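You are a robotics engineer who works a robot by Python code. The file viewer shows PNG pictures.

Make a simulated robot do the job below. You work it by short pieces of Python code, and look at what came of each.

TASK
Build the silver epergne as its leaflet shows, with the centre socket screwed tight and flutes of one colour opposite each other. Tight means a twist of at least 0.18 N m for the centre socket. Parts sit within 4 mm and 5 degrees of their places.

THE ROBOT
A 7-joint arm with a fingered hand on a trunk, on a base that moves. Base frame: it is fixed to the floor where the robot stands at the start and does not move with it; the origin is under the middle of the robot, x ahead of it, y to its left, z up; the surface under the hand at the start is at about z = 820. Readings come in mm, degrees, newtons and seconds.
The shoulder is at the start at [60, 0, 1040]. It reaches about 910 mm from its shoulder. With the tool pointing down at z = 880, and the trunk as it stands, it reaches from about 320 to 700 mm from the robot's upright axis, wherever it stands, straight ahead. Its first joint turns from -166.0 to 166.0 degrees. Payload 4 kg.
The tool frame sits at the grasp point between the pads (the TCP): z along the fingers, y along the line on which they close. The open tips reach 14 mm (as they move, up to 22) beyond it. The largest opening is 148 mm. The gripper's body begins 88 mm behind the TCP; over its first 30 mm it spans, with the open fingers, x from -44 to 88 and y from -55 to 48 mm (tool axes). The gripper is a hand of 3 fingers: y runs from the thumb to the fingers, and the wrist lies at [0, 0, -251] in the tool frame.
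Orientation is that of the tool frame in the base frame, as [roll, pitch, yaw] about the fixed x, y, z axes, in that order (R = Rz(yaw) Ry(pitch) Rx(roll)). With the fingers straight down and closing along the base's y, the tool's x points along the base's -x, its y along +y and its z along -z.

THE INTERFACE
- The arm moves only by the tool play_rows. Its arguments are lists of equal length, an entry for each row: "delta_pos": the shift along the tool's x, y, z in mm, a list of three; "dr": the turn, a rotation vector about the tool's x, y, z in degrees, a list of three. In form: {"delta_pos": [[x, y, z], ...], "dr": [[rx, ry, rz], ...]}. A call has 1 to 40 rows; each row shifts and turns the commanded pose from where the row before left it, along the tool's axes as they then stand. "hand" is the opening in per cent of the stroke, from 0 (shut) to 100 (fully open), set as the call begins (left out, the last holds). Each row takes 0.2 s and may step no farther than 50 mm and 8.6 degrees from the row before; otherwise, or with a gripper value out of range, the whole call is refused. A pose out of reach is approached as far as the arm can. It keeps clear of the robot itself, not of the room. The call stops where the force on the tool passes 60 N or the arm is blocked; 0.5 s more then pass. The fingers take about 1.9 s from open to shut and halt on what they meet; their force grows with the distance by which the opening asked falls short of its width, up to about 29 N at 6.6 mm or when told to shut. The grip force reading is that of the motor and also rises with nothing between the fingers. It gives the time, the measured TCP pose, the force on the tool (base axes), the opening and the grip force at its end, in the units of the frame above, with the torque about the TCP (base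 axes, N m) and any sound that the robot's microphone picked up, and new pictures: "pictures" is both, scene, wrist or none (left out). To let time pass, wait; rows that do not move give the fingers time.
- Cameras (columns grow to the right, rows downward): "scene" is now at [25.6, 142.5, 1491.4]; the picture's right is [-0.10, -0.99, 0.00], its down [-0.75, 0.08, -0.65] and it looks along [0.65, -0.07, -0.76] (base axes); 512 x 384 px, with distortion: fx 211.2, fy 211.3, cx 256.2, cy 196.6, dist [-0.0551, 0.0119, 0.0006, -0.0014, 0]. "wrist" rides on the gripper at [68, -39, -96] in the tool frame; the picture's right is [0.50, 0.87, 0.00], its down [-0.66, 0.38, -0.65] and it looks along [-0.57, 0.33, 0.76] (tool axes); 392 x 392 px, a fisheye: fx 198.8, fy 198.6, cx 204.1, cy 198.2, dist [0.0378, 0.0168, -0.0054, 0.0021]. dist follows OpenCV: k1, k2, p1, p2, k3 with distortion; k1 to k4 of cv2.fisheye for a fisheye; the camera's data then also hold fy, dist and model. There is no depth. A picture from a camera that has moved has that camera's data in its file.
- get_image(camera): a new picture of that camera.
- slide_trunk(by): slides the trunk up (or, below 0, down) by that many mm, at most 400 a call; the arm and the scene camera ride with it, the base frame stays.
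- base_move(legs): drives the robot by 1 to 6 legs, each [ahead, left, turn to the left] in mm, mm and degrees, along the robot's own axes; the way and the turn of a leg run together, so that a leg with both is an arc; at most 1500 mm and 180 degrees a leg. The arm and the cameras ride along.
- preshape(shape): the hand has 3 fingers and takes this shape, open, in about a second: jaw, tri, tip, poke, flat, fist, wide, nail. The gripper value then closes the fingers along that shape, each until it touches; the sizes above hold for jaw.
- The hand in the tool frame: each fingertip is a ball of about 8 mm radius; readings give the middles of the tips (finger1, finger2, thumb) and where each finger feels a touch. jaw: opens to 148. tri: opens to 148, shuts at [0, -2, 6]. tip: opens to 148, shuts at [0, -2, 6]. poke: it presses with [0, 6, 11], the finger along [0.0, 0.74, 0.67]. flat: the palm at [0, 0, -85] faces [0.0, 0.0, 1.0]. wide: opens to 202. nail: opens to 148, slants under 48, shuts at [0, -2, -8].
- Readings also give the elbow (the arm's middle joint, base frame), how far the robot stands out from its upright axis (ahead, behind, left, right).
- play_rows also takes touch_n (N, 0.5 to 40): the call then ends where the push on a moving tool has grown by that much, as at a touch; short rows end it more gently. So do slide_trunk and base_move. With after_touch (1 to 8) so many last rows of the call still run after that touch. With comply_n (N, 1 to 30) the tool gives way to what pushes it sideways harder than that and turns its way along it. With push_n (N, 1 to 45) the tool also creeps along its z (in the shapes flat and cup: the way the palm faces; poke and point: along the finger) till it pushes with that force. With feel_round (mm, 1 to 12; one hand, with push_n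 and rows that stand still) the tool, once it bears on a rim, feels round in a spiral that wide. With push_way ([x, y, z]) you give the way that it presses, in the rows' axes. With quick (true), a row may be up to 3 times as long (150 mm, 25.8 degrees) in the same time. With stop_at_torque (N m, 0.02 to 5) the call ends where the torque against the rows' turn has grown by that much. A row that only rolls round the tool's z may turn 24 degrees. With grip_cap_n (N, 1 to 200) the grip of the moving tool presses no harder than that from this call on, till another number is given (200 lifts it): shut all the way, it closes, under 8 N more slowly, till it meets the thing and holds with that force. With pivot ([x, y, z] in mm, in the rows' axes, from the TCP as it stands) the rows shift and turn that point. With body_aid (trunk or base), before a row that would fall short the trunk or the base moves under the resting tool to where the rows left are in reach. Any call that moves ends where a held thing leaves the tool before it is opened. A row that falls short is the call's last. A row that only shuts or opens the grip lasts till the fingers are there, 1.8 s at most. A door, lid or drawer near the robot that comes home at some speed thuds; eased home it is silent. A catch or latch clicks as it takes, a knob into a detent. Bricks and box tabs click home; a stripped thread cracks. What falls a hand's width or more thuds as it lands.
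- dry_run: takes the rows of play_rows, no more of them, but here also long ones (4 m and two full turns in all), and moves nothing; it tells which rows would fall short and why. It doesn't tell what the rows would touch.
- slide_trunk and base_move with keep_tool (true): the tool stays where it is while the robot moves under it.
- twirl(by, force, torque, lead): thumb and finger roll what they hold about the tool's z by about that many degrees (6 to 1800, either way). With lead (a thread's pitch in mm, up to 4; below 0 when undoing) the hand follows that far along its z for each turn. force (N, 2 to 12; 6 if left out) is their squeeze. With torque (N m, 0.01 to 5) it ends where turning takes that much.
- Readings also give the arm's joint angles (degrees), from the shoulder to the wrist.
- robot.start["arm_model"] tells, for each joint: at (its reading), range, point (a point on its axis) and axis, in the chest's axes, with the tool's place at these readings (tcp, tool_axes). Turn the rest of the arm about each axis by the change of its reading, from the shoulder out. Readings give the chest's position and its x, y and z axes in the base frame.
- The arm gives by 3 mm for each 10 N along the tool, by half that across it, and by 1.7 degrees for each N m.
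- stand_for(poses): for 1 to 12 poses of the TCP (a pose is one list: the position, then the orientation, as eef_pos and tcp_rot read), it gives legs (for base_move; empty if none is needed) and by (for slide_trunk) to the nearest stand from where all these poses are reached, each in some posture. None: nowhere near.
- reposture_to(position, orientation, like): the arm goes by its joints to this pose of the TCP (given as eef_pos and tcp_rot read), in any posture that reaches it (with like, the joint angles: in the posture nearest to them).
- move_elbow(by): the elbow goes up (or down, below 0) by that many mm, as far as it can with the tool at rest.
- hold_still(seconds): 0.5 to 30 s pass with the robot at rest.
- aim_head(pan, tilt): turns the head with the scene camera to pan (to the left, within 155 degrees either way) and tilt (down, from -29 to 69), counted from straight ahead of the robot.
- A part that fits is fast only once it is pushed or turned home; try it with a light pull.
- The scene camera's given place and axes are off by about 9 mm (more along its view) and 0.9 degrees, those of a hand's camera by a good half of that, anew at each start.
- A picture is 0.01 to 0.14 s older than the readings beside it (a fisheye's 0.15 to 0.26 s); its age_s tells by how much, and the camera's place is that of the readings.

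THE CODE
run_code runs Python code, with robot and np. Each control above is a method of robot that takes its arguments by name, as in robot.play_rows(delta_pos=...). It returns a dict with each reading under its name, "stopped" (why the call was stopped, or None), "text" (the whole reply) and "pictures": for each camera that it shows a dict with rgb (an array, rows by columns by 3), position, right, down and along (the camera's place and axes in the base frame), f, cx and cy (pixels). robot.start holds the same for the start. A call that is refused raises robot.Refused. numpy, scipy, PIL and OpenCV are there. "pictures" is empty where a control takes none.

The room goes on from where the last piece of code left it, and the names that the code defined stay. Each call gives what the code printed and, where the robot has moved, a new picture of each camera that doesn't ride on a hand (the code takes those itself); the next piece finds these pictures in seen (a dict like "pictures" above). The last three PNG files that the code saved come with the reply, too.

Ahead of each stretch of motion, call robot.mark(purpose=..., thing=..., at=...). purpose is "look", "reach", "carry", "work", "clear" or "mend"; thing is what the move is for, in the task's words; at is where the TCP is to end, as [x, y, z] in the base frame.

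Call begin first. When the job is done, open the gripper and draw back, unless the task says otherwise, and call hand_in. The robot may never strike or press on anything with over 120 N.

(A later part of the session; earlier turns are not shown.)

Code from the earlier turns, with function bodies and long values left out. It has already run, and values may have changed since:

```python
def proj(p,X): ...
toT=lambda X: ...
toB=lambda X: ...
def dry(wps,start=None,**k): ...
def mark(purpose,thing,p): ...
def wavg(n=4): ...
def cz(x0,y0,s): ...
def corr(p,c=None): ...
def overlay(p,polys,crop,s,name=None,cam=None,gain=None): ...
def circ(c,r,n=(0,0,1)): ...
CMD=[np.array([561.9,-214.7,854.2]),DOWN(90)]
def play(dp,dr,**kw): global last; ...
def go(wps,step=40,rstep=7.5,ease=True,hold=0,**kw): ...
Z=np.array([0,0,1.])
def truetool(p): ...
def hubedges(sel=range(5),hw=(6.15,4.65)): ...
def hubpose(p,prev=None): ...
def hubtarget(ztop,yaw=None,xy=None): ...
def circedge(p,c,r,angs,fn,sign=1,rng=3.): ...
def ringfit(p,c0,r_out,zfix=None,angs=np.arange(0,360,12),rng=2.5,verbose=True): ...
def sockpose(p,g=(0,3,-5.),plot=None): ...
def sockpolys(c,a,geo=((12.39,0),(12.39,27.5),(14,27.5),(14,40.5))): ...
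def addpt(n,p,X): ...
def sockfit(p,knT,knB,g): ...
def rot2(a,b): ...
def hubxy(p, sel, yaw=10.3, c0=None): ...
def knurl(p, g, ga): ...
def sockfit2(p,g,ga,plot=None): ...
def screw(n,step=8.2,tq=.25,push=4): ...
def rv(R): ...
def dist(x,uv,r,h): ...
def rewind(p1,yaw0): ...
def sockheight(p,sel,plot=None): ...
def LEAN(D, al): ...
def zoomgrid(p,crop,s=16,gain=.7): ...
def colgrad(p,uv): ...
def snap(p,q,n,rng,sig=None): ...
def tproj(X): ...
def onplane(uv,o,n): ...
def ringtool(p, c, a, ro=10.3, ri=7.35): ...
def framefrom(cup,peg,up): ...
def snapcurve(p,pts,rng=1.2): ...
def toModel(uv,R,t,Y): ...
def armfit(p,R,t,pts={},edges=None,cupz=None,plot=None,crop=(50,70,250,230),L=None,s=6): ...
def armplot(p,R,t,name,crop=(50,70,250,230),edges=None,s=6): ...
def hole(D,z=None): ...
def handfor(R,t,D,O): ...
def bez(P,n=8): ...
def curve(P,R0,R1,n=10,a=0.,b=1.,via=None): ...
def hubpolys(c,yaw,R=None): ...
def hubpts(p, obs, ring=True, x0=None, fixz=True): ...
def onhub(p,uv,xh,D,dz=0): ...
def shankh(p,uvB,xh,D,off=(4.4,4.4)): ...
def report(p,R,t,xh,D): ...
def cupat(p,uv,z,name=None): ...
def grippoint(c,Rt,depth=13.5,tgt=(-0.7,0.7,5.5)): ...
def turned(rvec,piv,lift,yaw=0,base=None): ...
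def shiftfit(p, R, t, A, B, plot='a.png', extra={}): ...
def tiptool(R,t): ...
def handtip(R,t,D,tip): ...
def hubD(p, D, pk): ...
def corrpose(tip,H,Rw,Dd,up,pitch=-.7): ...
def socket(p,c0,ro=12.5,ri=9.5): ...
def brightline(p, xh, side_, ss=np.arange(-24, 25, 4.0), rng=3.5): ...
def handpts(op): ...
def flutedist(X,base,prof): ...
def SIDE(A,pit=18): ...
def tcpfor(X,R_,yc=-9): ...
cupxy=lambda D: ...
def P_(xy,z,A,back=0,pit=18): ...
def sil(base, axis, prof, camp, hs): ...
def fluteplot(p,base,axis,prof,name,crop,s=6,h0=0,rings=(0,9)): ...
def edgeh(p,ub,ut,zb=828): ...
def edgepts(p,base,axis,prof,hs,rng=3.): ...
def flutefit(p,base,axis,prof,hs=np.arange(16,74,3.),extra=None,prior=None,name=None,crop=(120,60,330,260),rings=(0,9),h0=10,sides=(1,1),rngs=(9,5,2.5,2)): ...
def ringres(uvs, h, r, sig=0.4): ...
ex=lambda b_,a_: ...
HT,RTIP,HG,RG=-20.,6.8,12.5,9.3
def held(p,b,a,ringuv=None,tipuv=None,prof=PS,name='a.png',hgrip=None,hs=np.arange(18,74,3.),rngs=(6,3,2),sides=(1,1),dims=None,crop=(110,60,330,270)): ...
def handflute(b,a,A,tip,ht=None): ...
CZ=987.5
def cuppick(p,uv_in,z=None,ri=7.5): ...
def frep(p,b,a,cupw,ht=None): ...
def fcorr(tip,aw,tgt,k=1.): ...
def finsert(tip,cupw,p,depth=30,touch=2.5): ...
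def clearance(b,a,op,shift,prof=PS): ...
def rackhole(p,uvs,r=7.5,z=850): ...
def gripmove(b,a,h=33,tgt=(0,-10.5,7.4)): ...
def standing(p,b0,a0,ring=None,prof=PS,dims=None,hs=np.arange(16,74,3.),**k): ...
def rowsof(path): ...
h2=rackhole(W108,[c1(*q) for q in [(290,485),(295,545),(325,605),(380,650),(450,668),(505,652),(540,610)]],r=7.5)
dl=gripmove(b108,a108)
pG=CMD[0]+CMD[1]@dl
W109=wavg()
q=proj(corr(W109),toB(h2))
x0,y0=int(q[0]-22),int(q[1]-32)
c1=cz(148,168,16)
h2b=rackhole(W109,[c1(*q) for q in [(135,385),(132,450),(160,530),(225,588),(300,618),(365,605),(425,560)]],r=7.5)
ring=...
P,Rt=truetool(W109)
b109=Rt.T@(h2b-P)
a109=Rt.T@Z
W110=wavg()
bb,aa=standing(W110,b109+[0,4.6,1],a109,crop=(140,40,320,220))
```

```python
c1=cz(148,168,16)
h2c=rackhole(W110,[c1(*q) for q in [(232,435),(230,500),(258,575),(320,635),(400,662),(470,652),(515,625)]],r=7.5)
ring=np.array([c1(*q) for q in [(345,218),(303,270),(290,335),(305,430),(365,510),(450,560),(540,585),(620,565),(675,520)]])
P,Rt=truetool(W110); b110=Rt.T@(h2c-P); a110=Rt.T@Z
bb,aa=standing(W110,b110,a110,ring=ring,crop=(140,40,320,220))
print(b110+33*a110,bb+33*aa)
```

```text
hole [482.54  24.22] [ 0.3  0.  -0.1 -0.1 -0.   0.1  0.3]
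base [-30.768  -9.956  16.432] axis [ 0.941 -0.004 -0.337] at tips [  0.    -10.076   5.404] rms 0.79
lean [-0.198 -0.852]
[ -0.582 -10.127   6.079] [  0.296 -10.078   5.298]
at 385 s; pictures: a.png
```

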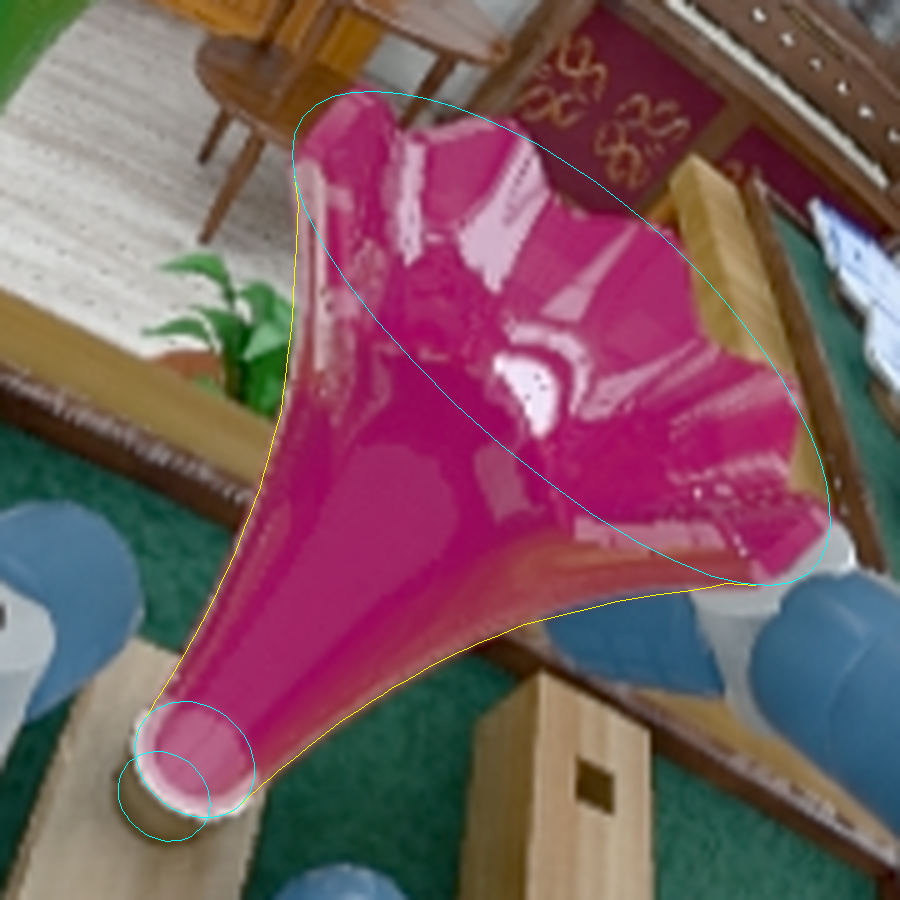

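```python
play([[0,0,-1.6]]+[[0,0,0]]*12,[[0,0,0]]*13,hand=0,grip_cap_n=9,pictures='none')
W111=wavg()
bb,aa=standing(W111,b110+[0,0,1.6],a110,crop=(140,40,320,220)); print(bb+33*aa)
```

```text
t 387.8 stopped: None | pT [492.573  16.389 885.9  ] z [0.002, 0.946, -0.326] yaw -0.1 | F_T [ 0.124  0.38  -0.1  ] M [-0.03, -0.02, 0.02] gap 18.2 grip 8.9
    {'mean force': [-0.07, -0.12, -0.13], 'shape': 'jaw', 'fingertips': [[7.1, 5.5, 5.9], [-6.5, 4.9, 5.0], [0.7, -27.1, 6.0]], 'touch': [[3.4, 0.8, 6.6], [-1.5, 0.1, 7.0], [0.5, -22.3, 5.6]], 'joint angles': [33.7, 91.0, 62.2, 77.6, 2.8, -40.3, 20.3], "joints allow a turn about the tool's z of": [190.0, -360.0]}
    cmd [492.523  18.005 886.788] meas-cmd [ 0.184 -1.081 -0.336] [0.03, 0.04, -0.1]
base [-31.3    -8.884  19.608] axis [ 0.945 -0.033 -0.324] at tips [ 0.    -9.961  8.882] rms 0.99
lean [-1.814  0.062]
[-0.098 -9.957  8.915]
at 388 s; pictures: scene, a.png
```

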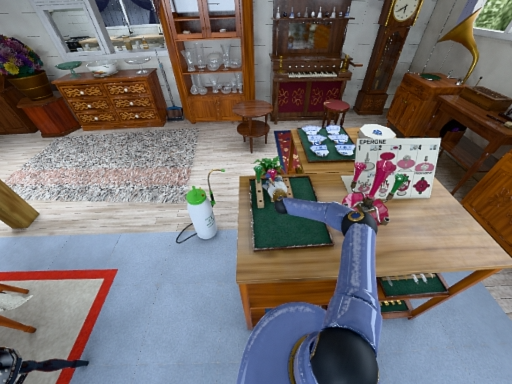

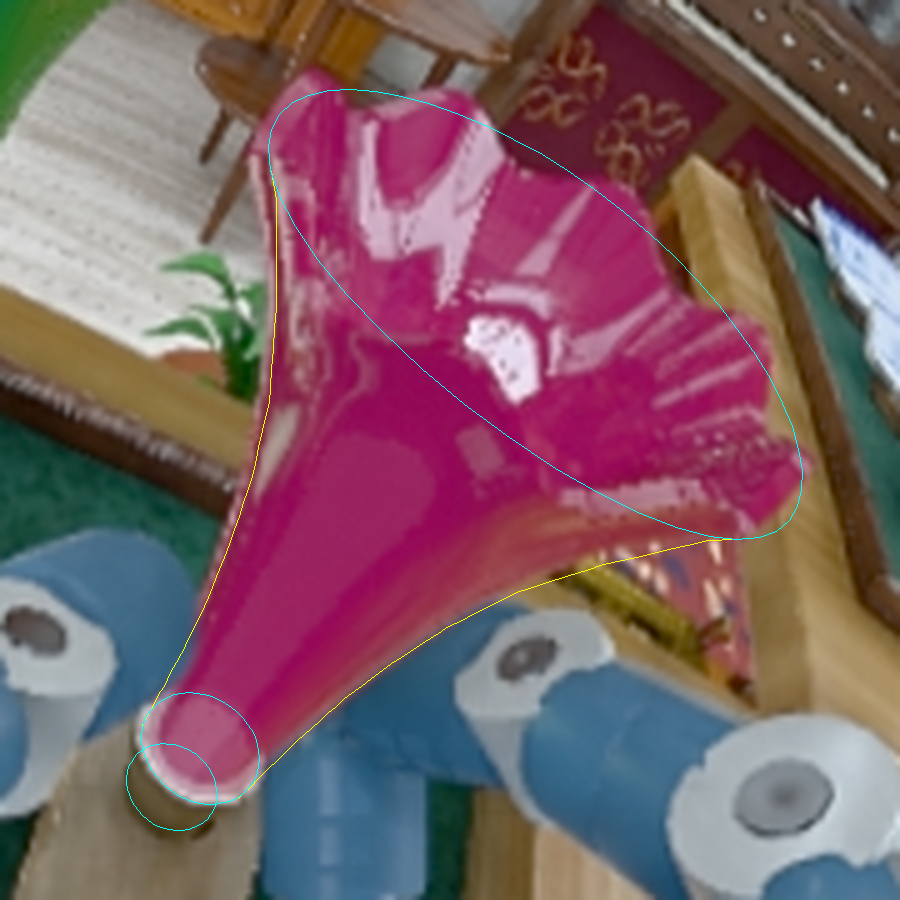

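```python
b111,a111=bb,aa
pL=CMD[0]+[0,0,38]
mark('carry','red flute',pL)
go([(pL,CMD[1])],step=4.8,touch_n=3.5,pictures='none')
W112=wavg()
overlay(W112,[],(60,30,390,330),3,'a.png',gain=.7)
overlay(W112,[],(140,170,205,235),15,'b.png',gain=.7)
```

```text
t 389.9 stopped: None | pT [492.853  16.929 924.   ] z [0.001, 0.946, -0.326] yaw -0.1 | F_T [ 0.533  0.668 -0.2  ] M [-0.01, 0.0, -0.01] gap 18.2 grip 8.6
    {'shape': 'jaw', 'fingertips': [[7.1, 5.5, 5.9], [-4.9, 4.2, 4.5], [0.7, -27.1, 6.0]], 'touch': [[3.7, 0.7, 6.8], [-1.8, 0.8, 6.6], [1.0, -21.6, 5.2]], 'joint angles': [34.5, 85.8, 62.5, 80.9, 8.2, -40.7, 18.7], "joints allow a turn about the tool's z of": [200.0, -360.0]}
    cmd [492.523  18.005 924.788] meas-cmd [ 0.762 -0.874 -0.197] [0.03, 0.06, -0.17]
at 390 s; pictures: scene, a.png, b.png
```

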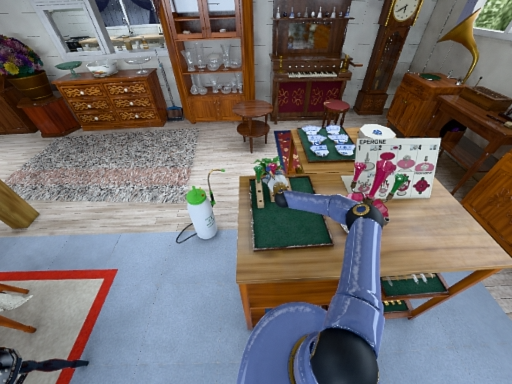

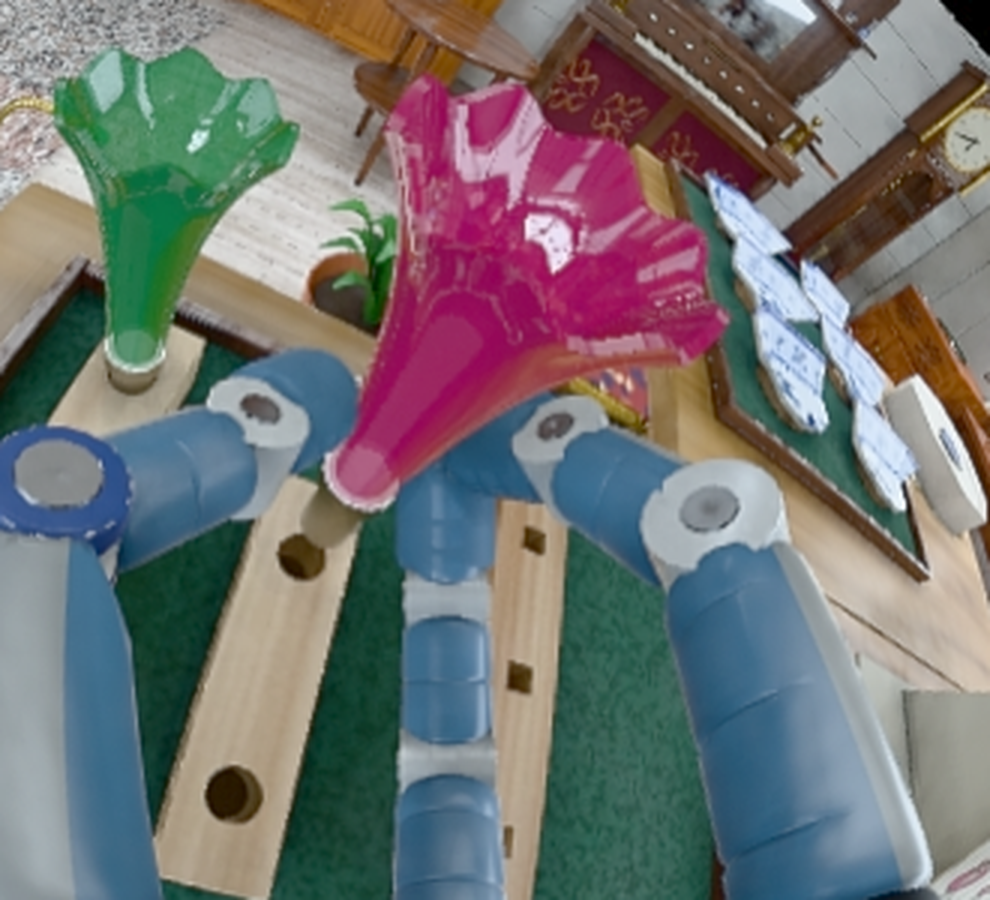

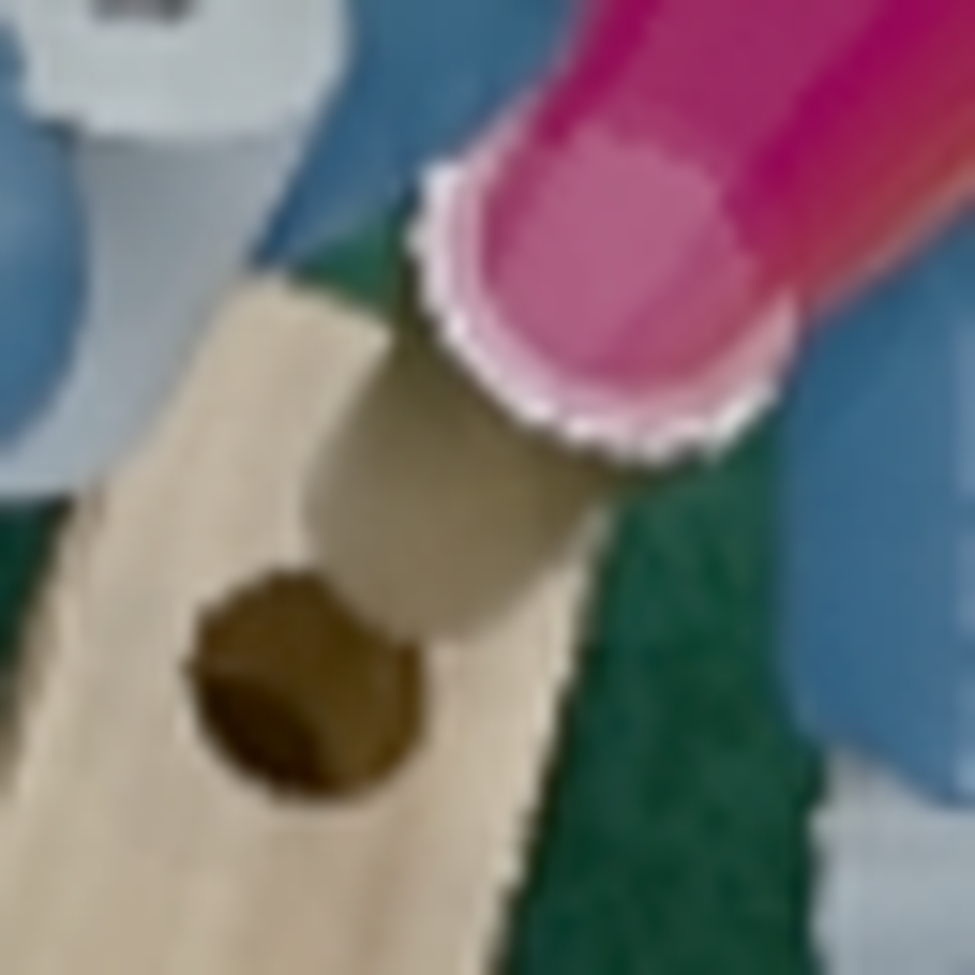

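```python
c2=cz(140,170,15)
ring=np.array([c2(*q) for q in [(425,170),(408,240),(430,320),(490,395),(570,440),(650,462),(725,447),(775,395),(797,320)]])
tipuv=np.array([c2(*q) for q in [(305,490),(308,545),(345,600),(400,636),(455,642),(505,618)]])
b112,a112=held(W112,b111,a111,ring,tipuv,hgrip=33.2)
CN=np.array([863.,-343.5,CZ])
pT_,RT_b=handflute(b112,a112,50,CN+[0,0,11]); print(pT_,RT_b)
s0=CMD[0].copy()
path=curve([s0,s0+[0,-90,70],[600,-330,1080],[790,-385,1085],pT_+[-5,-4,25],pT_],CMD[1],RT_b,n=21,a=.15,b=.88)
for q,R_ in path: print(np.round(q),np.round(q+R_@(b112+HT*a112)))
d=dry(path+[(pT_+[0,0,-38],RT_b),(pT_+[0,0,-38]+RT_b@[-5,1.5,-50],RT_b)],start=CMD,step=32)
```

```text
base [-30.557  -8.685  21.202] axis [ 0.925 -0.049 -0.378] at tips [ -0.    -10.298   8.712] rms 0.82
h at tips 33.1
[ 865.806 -356.396 1054.34 ] [[ 0.278  0.765  0.582]
 [ 0.261 -0.643  0.72 ]
 [ 0.925 -0.049 -0.378]]
[495.  -7. 942.] [487.   4. 886.]
[502. -37. 959.] [494. -26. 903.]
[513. -71. 975.] [506. -60. 920.]
[ 529. -106.  991.] [521. -95. 936.]
[ 548. -142. 1006.] [ 540. -130.  951.]
[ 569. -177. 1020.] [ 562. -165.  964.]
[ 594. -210. 1032.] [ 587. -198.  976.]
[ 620. -240. 1043.] [ 613. -228.  987.]
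[ 647. -267. 1052.] [ 641. -255.  996.]
[ 674. -291. 1059.] [ 669. -279. 1004.]
[ 702. -311. 1065.] [ 697. -299. 1009.]
[ 729. -328. 1070.] [ 724. -315. 1014.]
[ 755. -340. 1072.] [ 750. -328. 1017.]
[ 779. -350. 1074.] [ 774. -337. 1018.]
[ 800. -356. 1074.] [ 796. -343. 1018.]
[ 819. -359. 1073.] [ 815. -346. 1017.]
[ 835. -361. 1071.] [ 832. -348. 1015.]
[ 848. -361. 1068.] [ 845. -348. 1013.]
[ 857. -359. 1065.] [ 854. -346. 1009.]
[ 863. -358. 1060.] [ 860. -345. 1004.]
[ 866. -356. 1054.] [ 863. -344.  998.]
23 rows: would fall short: row 14 (row 14: joint 4 at its end (1 is at the shoulder); short by 34.0 mm and 2.0 degrees; another posture of the arm reaches the last pose; with body_aid the robot looks for a place from which the rows are in reach)
fingertips at the last pose, as now bent (base frame): [[926.0, -111.0, 1035.0], [922.0, -116.0, 1024.0], [895.0, -102.0, 1030.0]]
at 390 s; pictures: scene, a.png
```

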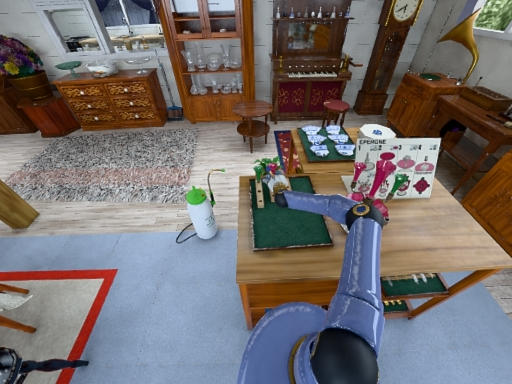

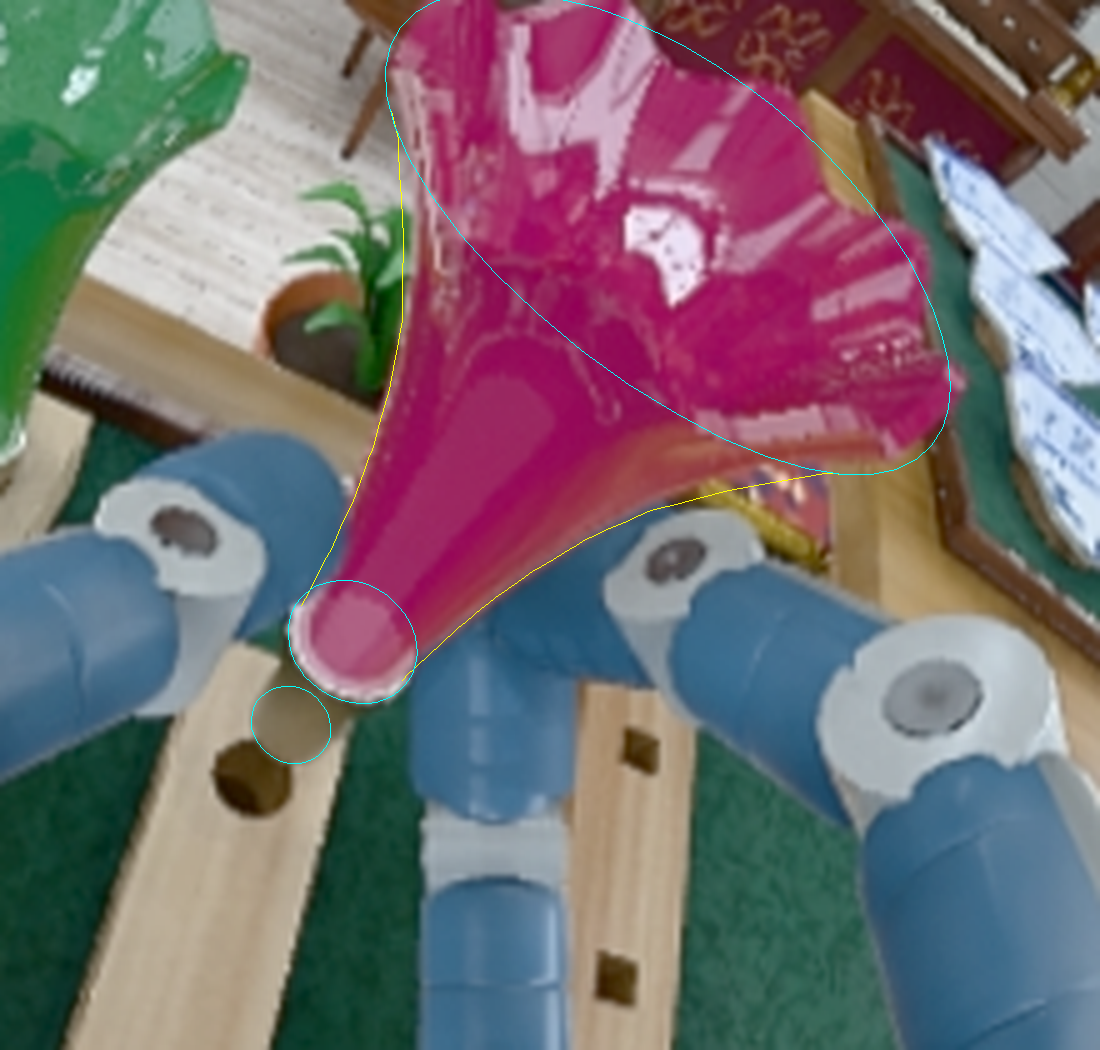

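```python
print([(j['range']) for j in robot.start['arm_model']['joints']] if 'joints' in robot.start['arm_model'] else robot.start['arm_model'])
SH=np.array([502,-753,1138.])
for A in (50,42,35):
    pT_,RT_b=handflute(b112,a112,A,CN+[0,0,11])
    path=curve([s0,s0+[5,-70,70],[600,-235,1085],[780,-345,1090],pT_+[-6,0,25],pT_],CMD[1],RT_b,n=21,a=.08,b=.65)
    print(A,[int(np.linalg.norm(q-R_[:,2]*251-SH)) for q,R_ in path][6:], 'min dist big',min(np.linalg.norm((q+R_@b112)[:2]-[844,-237]) for q,R_ in path))
    d=dry(path+[(pT_+[0,0,-38],RT_b),(pT_+[0,0,-38]+RT_b@[-5,1.5,-45],RT_b)],start=CMD,step=32)
```

```text
{'at': [-1.25, 0.77, 13.88, 96.3, -0.19, 82.95, -74.85], 'range': [[-164.0, 164.0], [-84.0, 118.0], [-147.0, 147.0], [2.0, 147.0], [-164.0, 164.0], [-115.0, 115.0], [-172.0, 172.0]], 'point': [[60.0, -0.1, -161.7], [60.0, -0.1, 0.2], [61.3, -0.1, 101.2], [99.8, 9.5, 336.3], [203.3, 37.4, 359.8], [413.9, 94.4, 332.8], [413.9, 94.4, 262.8]], 'axis': [[0.0, 0.0001, -1.0], [-0.0217, 0.9998, 0.0001], [0.0135, 0.0002, 0.9999], [-0.2609, 0.9654, 0.0033], [0.958, 0.2593, -0.1227], [-0.2613, 0.9653, 0.0], [0.0001, 0.0, -1.0]], 'slides': [False, False, False, False, False, False, False], 'tcp': [413.9, 94.4, 82.2], 'tool_axes': [[-1.0, 0.0, -0.0001], [0.0, 1.0, 0.0], [0.0001, 0.0, -1.0]]}
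50 [363, 341, 322, 307, 296, 289, 286, 285, 285, 288, 292, 297, 301, 305, 306] min dist big 94.86834332095634
22 rows: every row is in reach
fingertips at the last pose, as now bent (base frame): [[927.0, -107.0, 1033.0], [924.0, -111.0, 1023.0], [896.0, -97.0, 1028.0]]
42 [368, 346, 328, 314, 304, 298, 296, 295, 293, 293, 295, 298, 301, 304, 305] min dist big 94.34721132918368
22 rows: every row is in reach
fingertips at the last pose, as now bent (base frame): [[920.0, -107.0, 1033.0], [916.0, -110.0, 1022.0], [891.0, -93.0, 1028.0]]
35 [372, 352, 336, 324, 315, 311, 311, 310, 305, 304, 304, 306, 308, 310, 311] min dist big 93.97042683941416
22 rows: every row is in reach
fingertips at the last pose, as now bent (base frame): [[915.0, -106.0, 1033.0], [910.0, -109.0, 1022.0], [887.0, -88.0, 1028.0]]
at 390 s; pictures: scene
```

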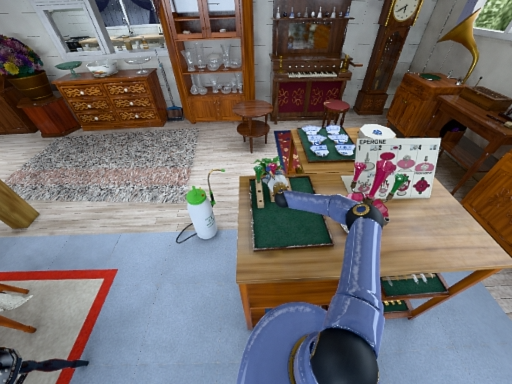

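```python
pT_,RT_b=handflute(b112,a112,46,CN+[0,0,11])
path=curve([s0,s0+[5,-70,70],[600,-235,1090],[780,-345,1092],pT_+[-6,0,25],pT_],CMD[1],RT_b,n=21,a=.08,b=.65)
tips=np.array([q+R_@(b112+HT*a112) for q,R_ in path]); print(np.round(tips).astype(int).tolist())
assert all(t[2]>1005 for t in tips if np.linalg.norm(t[:2]-[738,-254])<60)
dp,dr=rowsof([(s0+(path[0][0]-s0)*.4,CMD[1])]+path)
d=robot.dry_run(delta_pos=dp,dr=dr); print(d['text']); assert 'every row is in reach' in d['text']
mark('carry','red flute',pT_)
play(dp+[[0,0,0]],dr+[[0,0,0]],pictures='none')
W113=wavg()
overlay(W113,[(circ(CN,10.5),'cyan')],(0,0,392,392),3,'a.png',gain=.7)
overlay(W113,[],(140,175,200,235),16,'b.png',gain=.7)
```

```text
[[488, 10, 886], [496, -13, 904], [508, -38, 921], [524, -66, 938], [543, -95, 954], [564, -124, 968], [588, -152, 981], [614, -180, 992], [641, -207, 1001], [668, -231, 1009], [696, -254, 1015], [723, -273, 1019], [749, -291, 1021], [773, -306, 1022], [795, -318, 1022], [814, -327, 1020], [830, -334, 1017], [843, -339, 1014], [853, -342, 1009], [860, -343, 1004], [863, -344, 998]]
every row is in reach
fingertips at the last pose, as now bent (base frame): [[941.0, -67.0, 1059.0], [937.0, -71.0, 1048.0], [911.0, -55.0, 1054.0]]
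t 394.9 stopped: None | pT [ 865.091 -357.421 1054.3  ] z [0.625, 0.68, -0.383] yaw -43.8 | F_T [-0.062 -0.19  -0.1  ] M [-0.01, 0.03, -0.01] gap 17.9 grip 8.9
    {'shape': 'jaw', 'fingertips': [[7.1, 5.5, 5.9], [-4.9, 4.2, 4.5], [0.7, -27.1, 6.0]], 'touch': [[4.4, 1.5, 6.1], None, [0.9, -20.7, 6.1]], 'joint angles': [106.9, 61.7, 79.8, 137.8, 25.2, -61.3, 22.7], "joints allow a turn about the tool's z of": [200.0, -360.0]}
    cmd [ 864.9  -356.56 1054.34] meas-cmd [ 0.898 -0.569  0.536] [-0.16, 0.21, 0.18]
at 395 s; pictures: scene, a.png, b.png
```

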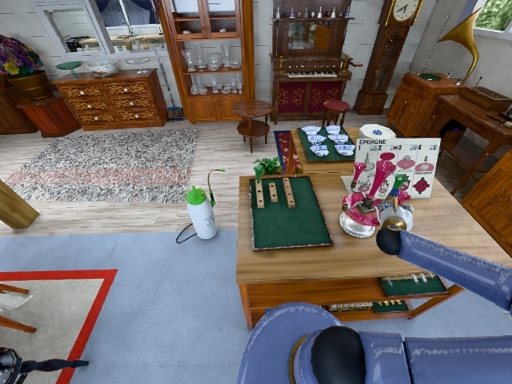

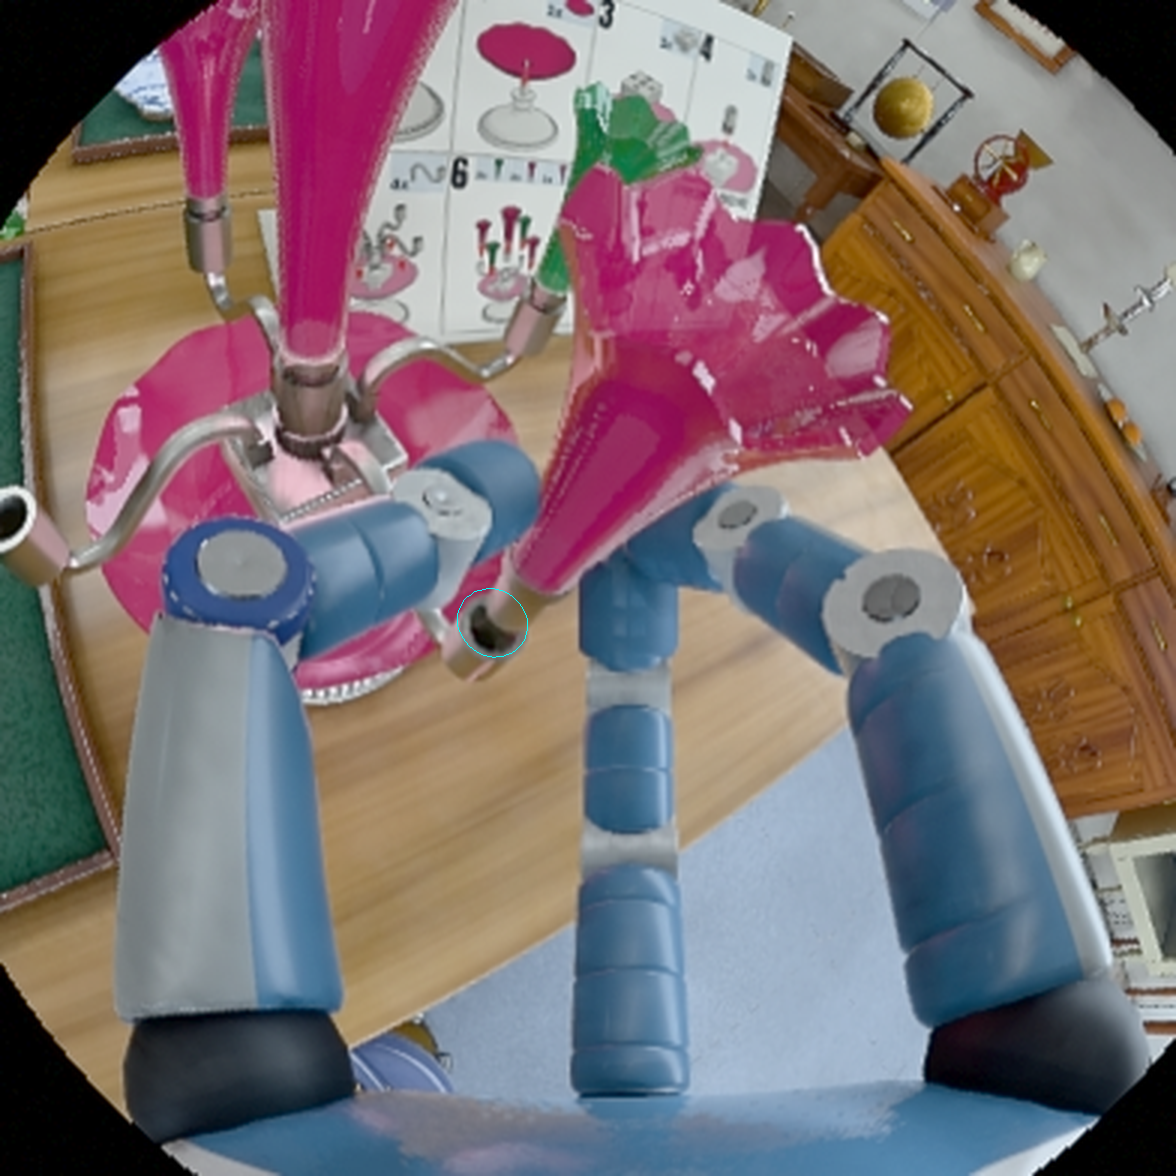

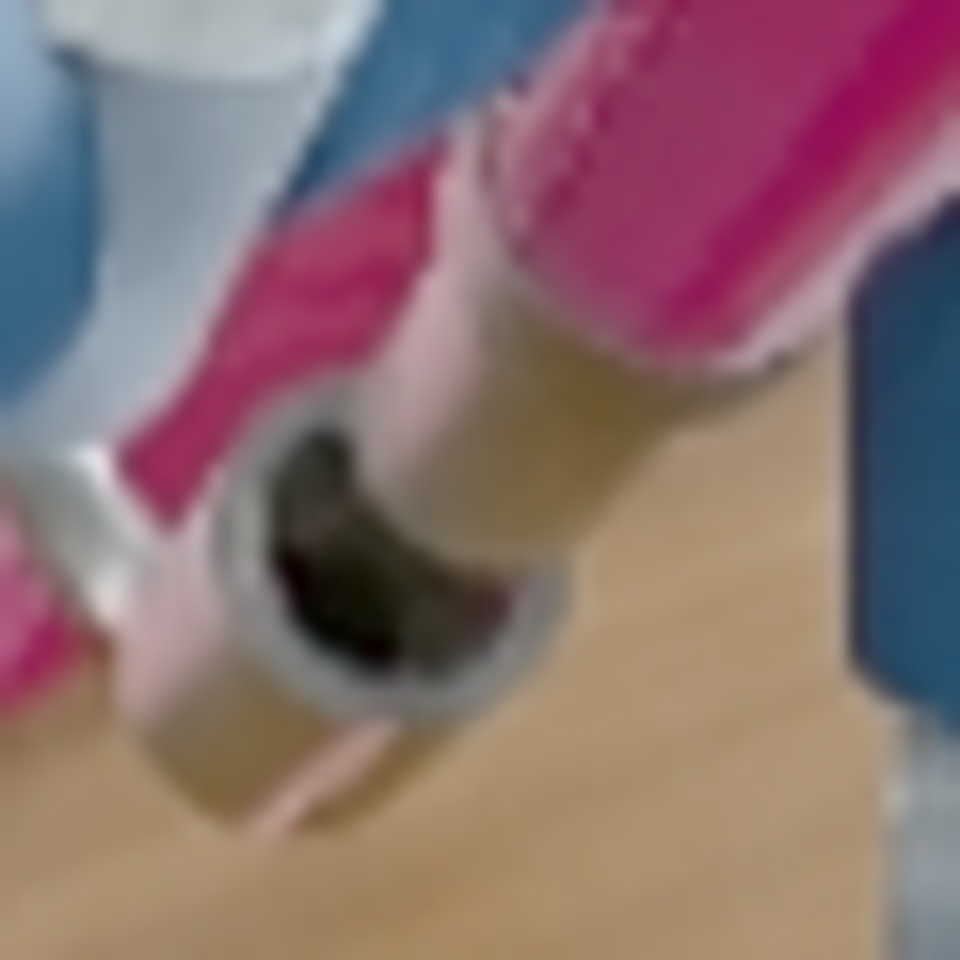

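```python
c2=cz(140,175,16)
tipuv=np.array([c2(*q) for q in [(353,430),(357,475),(385,520),(430,555),(490,573),(545,562)]])
ringo=np.array([c2(*q) for q in [(440,160),(436,230),(690,428),(760,400),(815,355)]])
b113,a113=held(W113,b112+[0,1,2],a112+[0,-.03,-.05],None,tipuv,hgrip=33.1)
cin=[c2(*q) for q in [(320,425),(278,470),(264,540),(285,610),(340,662),(410,682),(470,668),(512,620)]]
cout=[c2(*q) for q in [(310,378),(240,440),(212,530),(235,630),(310,700),(410,727),(490,705),(555,640),(575,590)]]
s1=cuppick(W113,cin,z=CZ,ri=7.5); s2=cuppick(W113,cout,z=CZ,ri=10.5); print(s1,s2, cuppick(W113,cin,z=None,ri=7.5),cuppick(W113,cout,z=None,ri=10.5))
cw=(s1+s2)/2
tip,aw=frep(W113,b113,a113,cw)
```

```text
base [-30.092  -7.789  23.27 ] axis [ 0.919 -0.053 -0.39 ] at tips [ 0.    -9.526 10.499] rms 0.85
h at tips 32.7
[ 862.577 -344.87   987.504] [ 862.732 -344.627  987.489] [ 861.249 -345.634  991.351] [ 863.993 -343.95   983.857]
tip - cup [2.739 0.779 9.809] lean (u,v) [-0.55  -0.293] ray per mm down [0.394 0.217]
at 395 s; pictures: a.png
```

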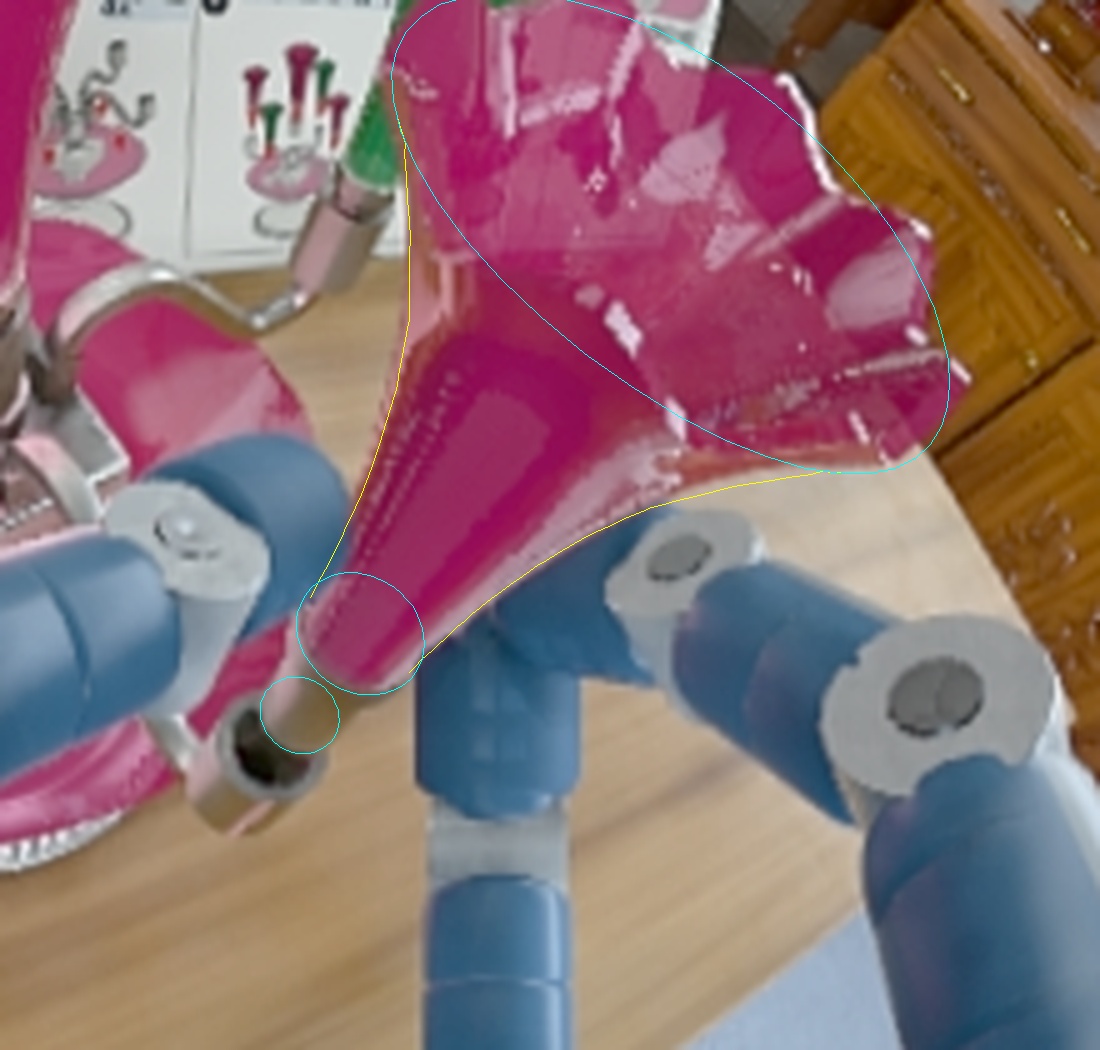

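```python
v=cw-toT(corr(W113)['position']); v=v/-v[2]
pc,Rc=fcorr(tip,aw,cw+[0,0,3.2]-np.r_[v[:2],0]*1.5)
mark('carry','red flute',pc+[0,0,-29])
go([(pc,Rc)],step=4,hold=1,touch_n=2.5,pictures='none')
W114=wavg(6)
overlay(W114,[],(145,175,200,230),18,'b.png',gain=.7)
```

```text
t 396.1 stopped: None | pT [ 862.027 -357.792 1048.7  ] z [0.624, 0.677, -0.389] yaw -43.9 | F_T [ 0.632  0.005 -1.   ] M [0.01, -0.0, -0.02] gap 18.2 grip 8.8
    {'shape': 'jaw', 'fingertips': [[7.0, 5.5, 5.9], [-4.9, 4.2, 4.5], [0.1, -25.4, 6.1]], 'touch': [[3.6, 2.5, 5.9], None, [0.9, -20.7, 6.1]], 'joint angles': [106.5, 62.1, 79.1, 138.1, 24.8, -61.7, 23.0], "joints allow a turn about the tool's z of": [200.0, -360.0]}
    cmd [ 862.117 -357.372 1047.797] meas-cmd [ 1.023 -0.237  1.276] [-0.12, -0.01, 0.16]
at 396 s; pictures: scene, b.png
```

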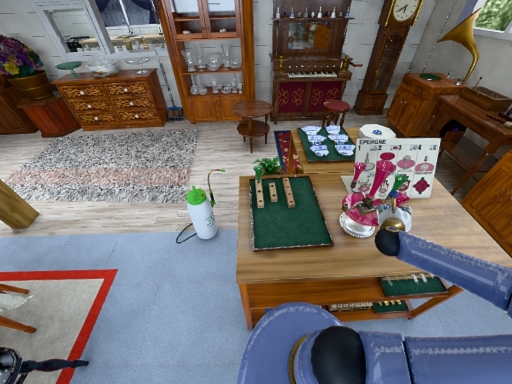

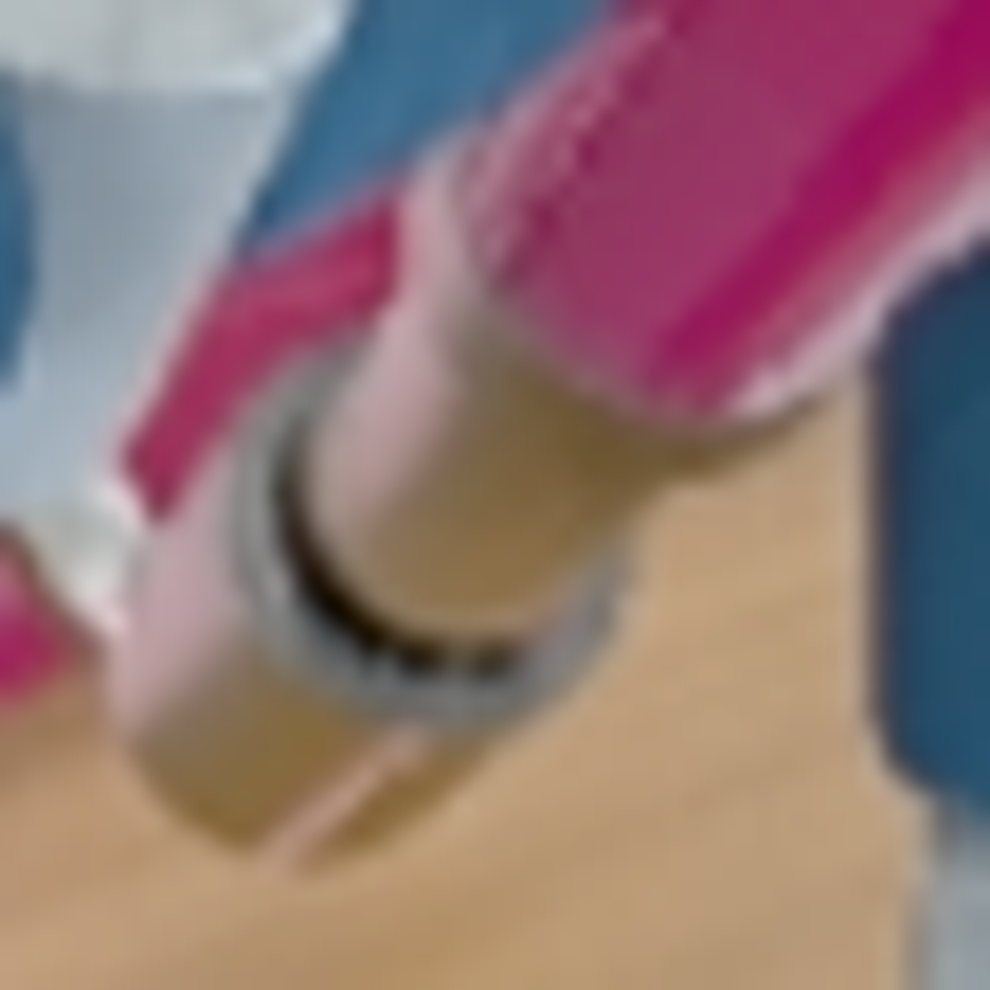

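```python
c2=cz(145,175,18)
tipuv=np.array([c2(*q) for q in [(305,470),(310,525),(340,585),(395,628),(460,645),(520,632)]])
b114,a114=held(W114,b113,a113,None,tipuv,hgrip=33.1,name=None)
cin=[c2(*q) for q in [(292,425),(272,480),(278,550),(315,620),(380,668),(450,683),(510,670),(550,635)]]
cout=[c2(*q) for q in [(330,345),(255,410),(226,510),(250,620),(330,700),(440,737),(530,715),(605,640),(632,565)]]
s1=cuppick(W114,cin,z=CZ,ri=7.5); s2=cuppick(W114,cout,z=CZ,ri=10.5); print(s1,s2, cuppick(W114,cin,z=None,ri=7.5),cuppick(W114,cout,z=None,ri=10.5))
cw=(s1+s2)/2
tip,aw=frep(W114,b114,a114,cw)
if np.linalg.norm((tip-cw)[:2])<1.3:
    finsert(tip,cw,W114)
    W115=wavg(6)
    overlay(W115,[],(135,160,205,230),14,'b.png',gain=.7)
    overlay(W115,[],(0,0,392,392),3,'a.png',gain=.7)
```

```text
base [-30.028  -7.716  23.064] axis [ 0.918 -0.041 -0.394] at tips [ 0.   -9.07 10.18] rms 0.72
h at tips 32.7
[ 864.309 -343.98   987.506] [ 864.79  -343.852  987.478] [ 861.29  -345.642  995.861] [ 867.382 -342.482  980.487]
tip - cup [-0.483 -0.363  4.34 ] lean (u,v) [ 0.254 -0.682] ray per mm down [0.419 0.227]
t 398.2 stopped: stopped in row 8: the force on the tool changed by as much as was asked; the commanded pose now lies on the row's line, as far along as the tool got | pT [ 862.053 -357.065 1039.7  ] z [0.625, 0.676, -0.389] yaw -44.0 | F_T [0.059 0.506 0.9  ] M [0.0, 0.0, -0.04] gap 18.6 grip 9.2
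    {'shape': 'jaw', 'fingertips': [[7.0, 5.5, 5.9], [-3.9, 3.7, 4.8], [-0.2, -26.2, 4.4]], 'touch': [None, None, [0.1, -19.5, 5.9]], 'joint angles': [105.7, 63.2, 77.5, 138.2, 23.0, -62.5, 23.6], "joints allow a turn about the tool's z of": [200.0, -360.0], 'stopped in row 8': "the force on the tool changed by as much as was asked; the commanded pose now lies on the row's line, as far along as the tool got"}
    cmd [ 862.6   -357.009 1011.957] meas-cmd [ 0.027 -0.2   27.854] [-0.11, 0.02, 0.13]
    resynced
went [-0.513  0.399 -9.262] depth about 4.9
at 398 s; pictures: scene, b.png, a.png
```

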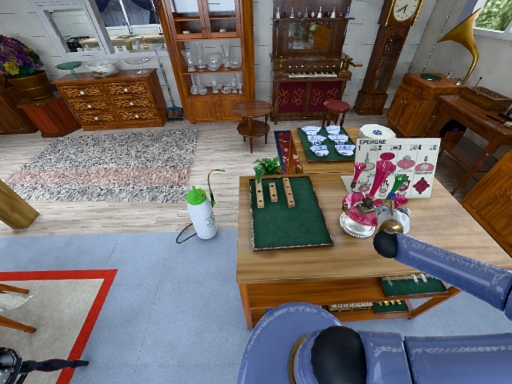

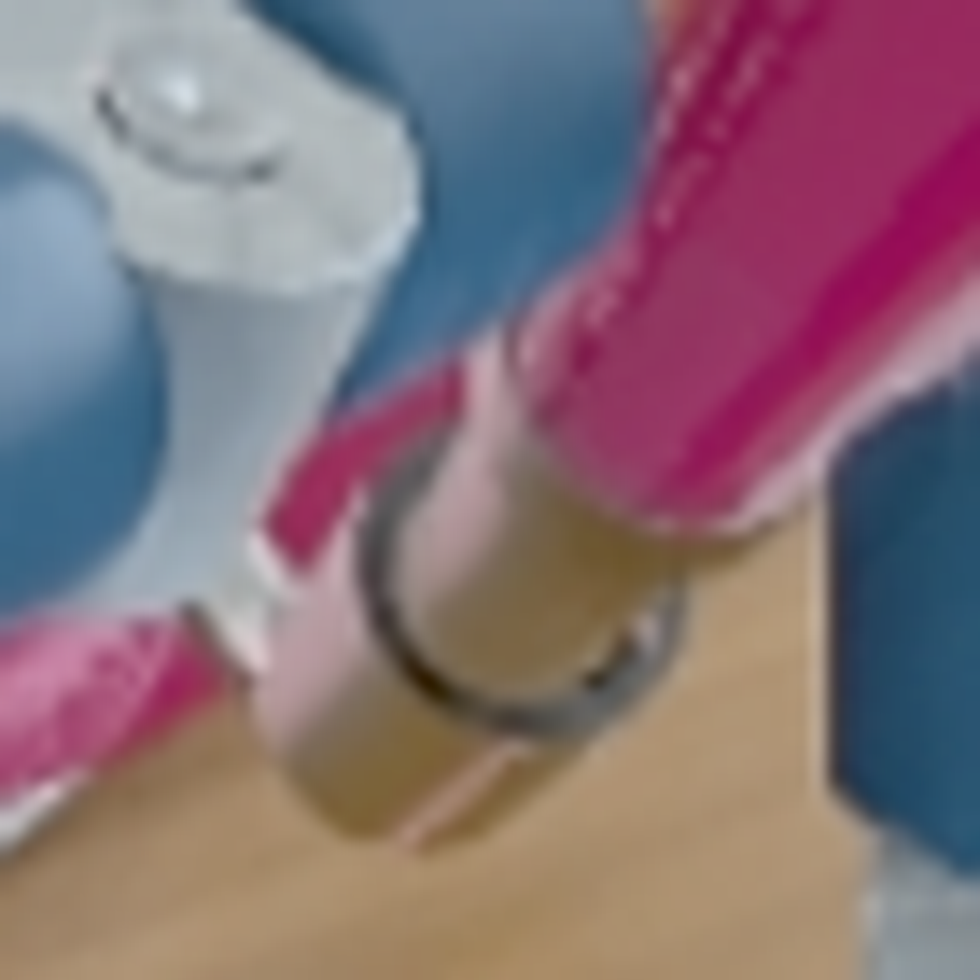

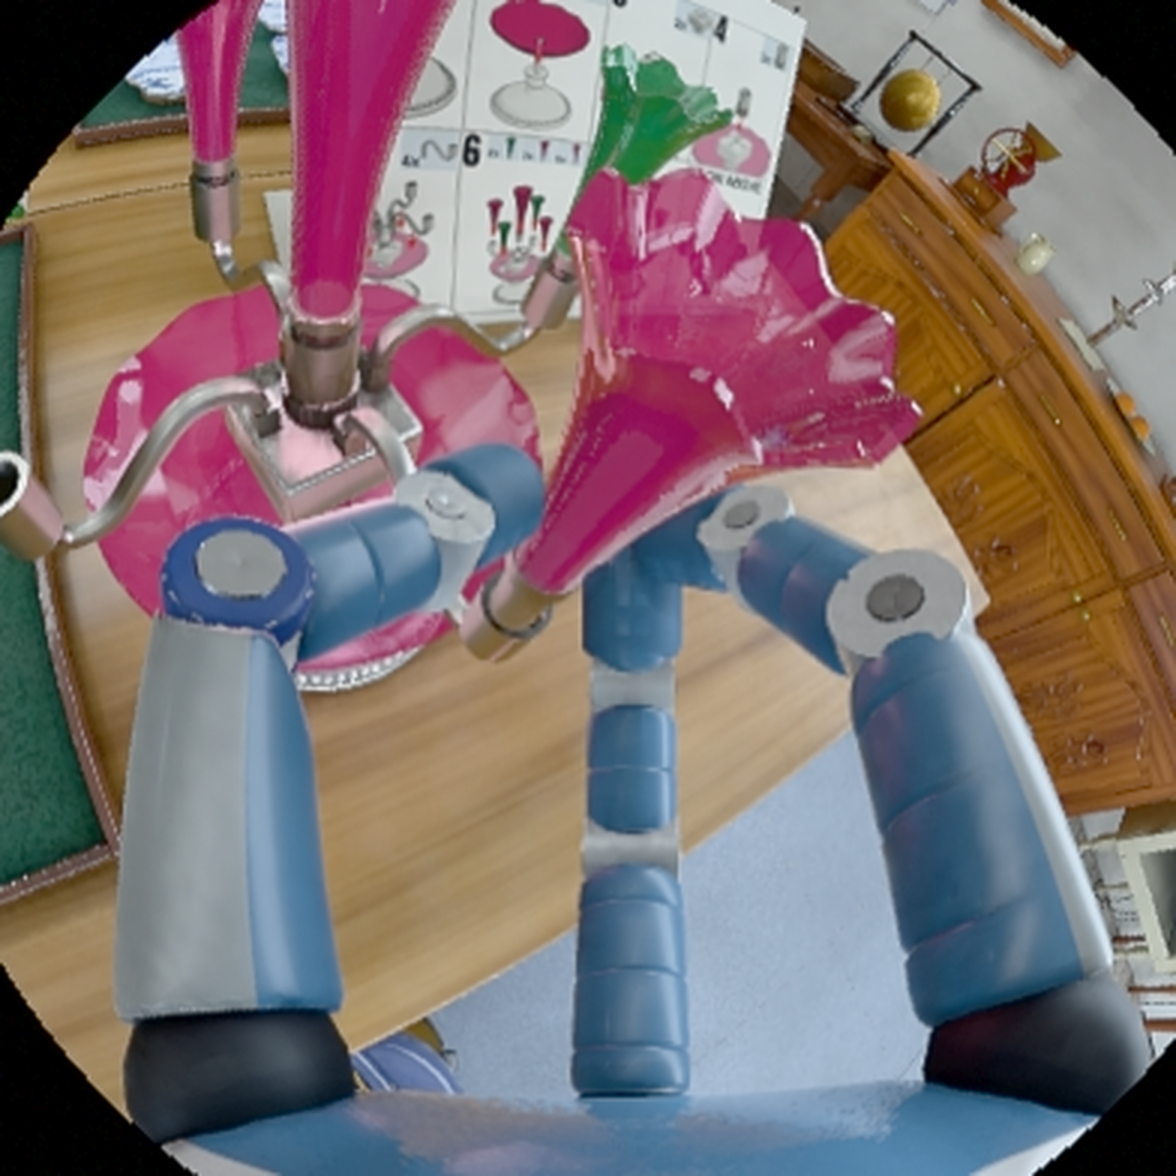

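```python
overlay(W115,[],(152,182,192,222),24,'b.png',gain=.7)
c2=cz(135,160,14)
tipuv=np.array([c2(*q) for q in [(393,575),(400,620),(435,670),(480,700),(530,707),(575,690),(610,655)]])
b115,a115=held(W115,b114,a114,None,tipuv,hgrip=32.5)
cout=np.array([c2(*q) for q in [(440,425),(380,480),(357,560),(375,650),(440,715),(530,742),(610,725),(670,660),(688,600)]])
P,Rt=truetool(W115); tip=P+Rt@(b115+HT*a115)
s2=cuppick(W115,cout,z=tip[2],ri=10.5); print(tip,s2,tip-s2,cuppick(W115,cout,z=None,ri=10.5))
tip,aw=frep(W115,b115,a115,s2)
```

```text
base [-29.385  -7.     23.117] axis [ 0.914 -0.051 -0.402] at tips [ 0.    -8.623 10.214] rms 0.75
h at tips 32.1
[ 862.425 -346.195  984.081] [ 864.023 -345.271  984.074] [-1.598 -0.924  0.007] [ 864.79  -344.879  982.153]
tip - cup [-1.598 -0.924  0.007] lean (u,v) [-0.415 -0.609] ray per mm down [0.446 0.235]
at 398 s; pictures: b.png, a.png
```

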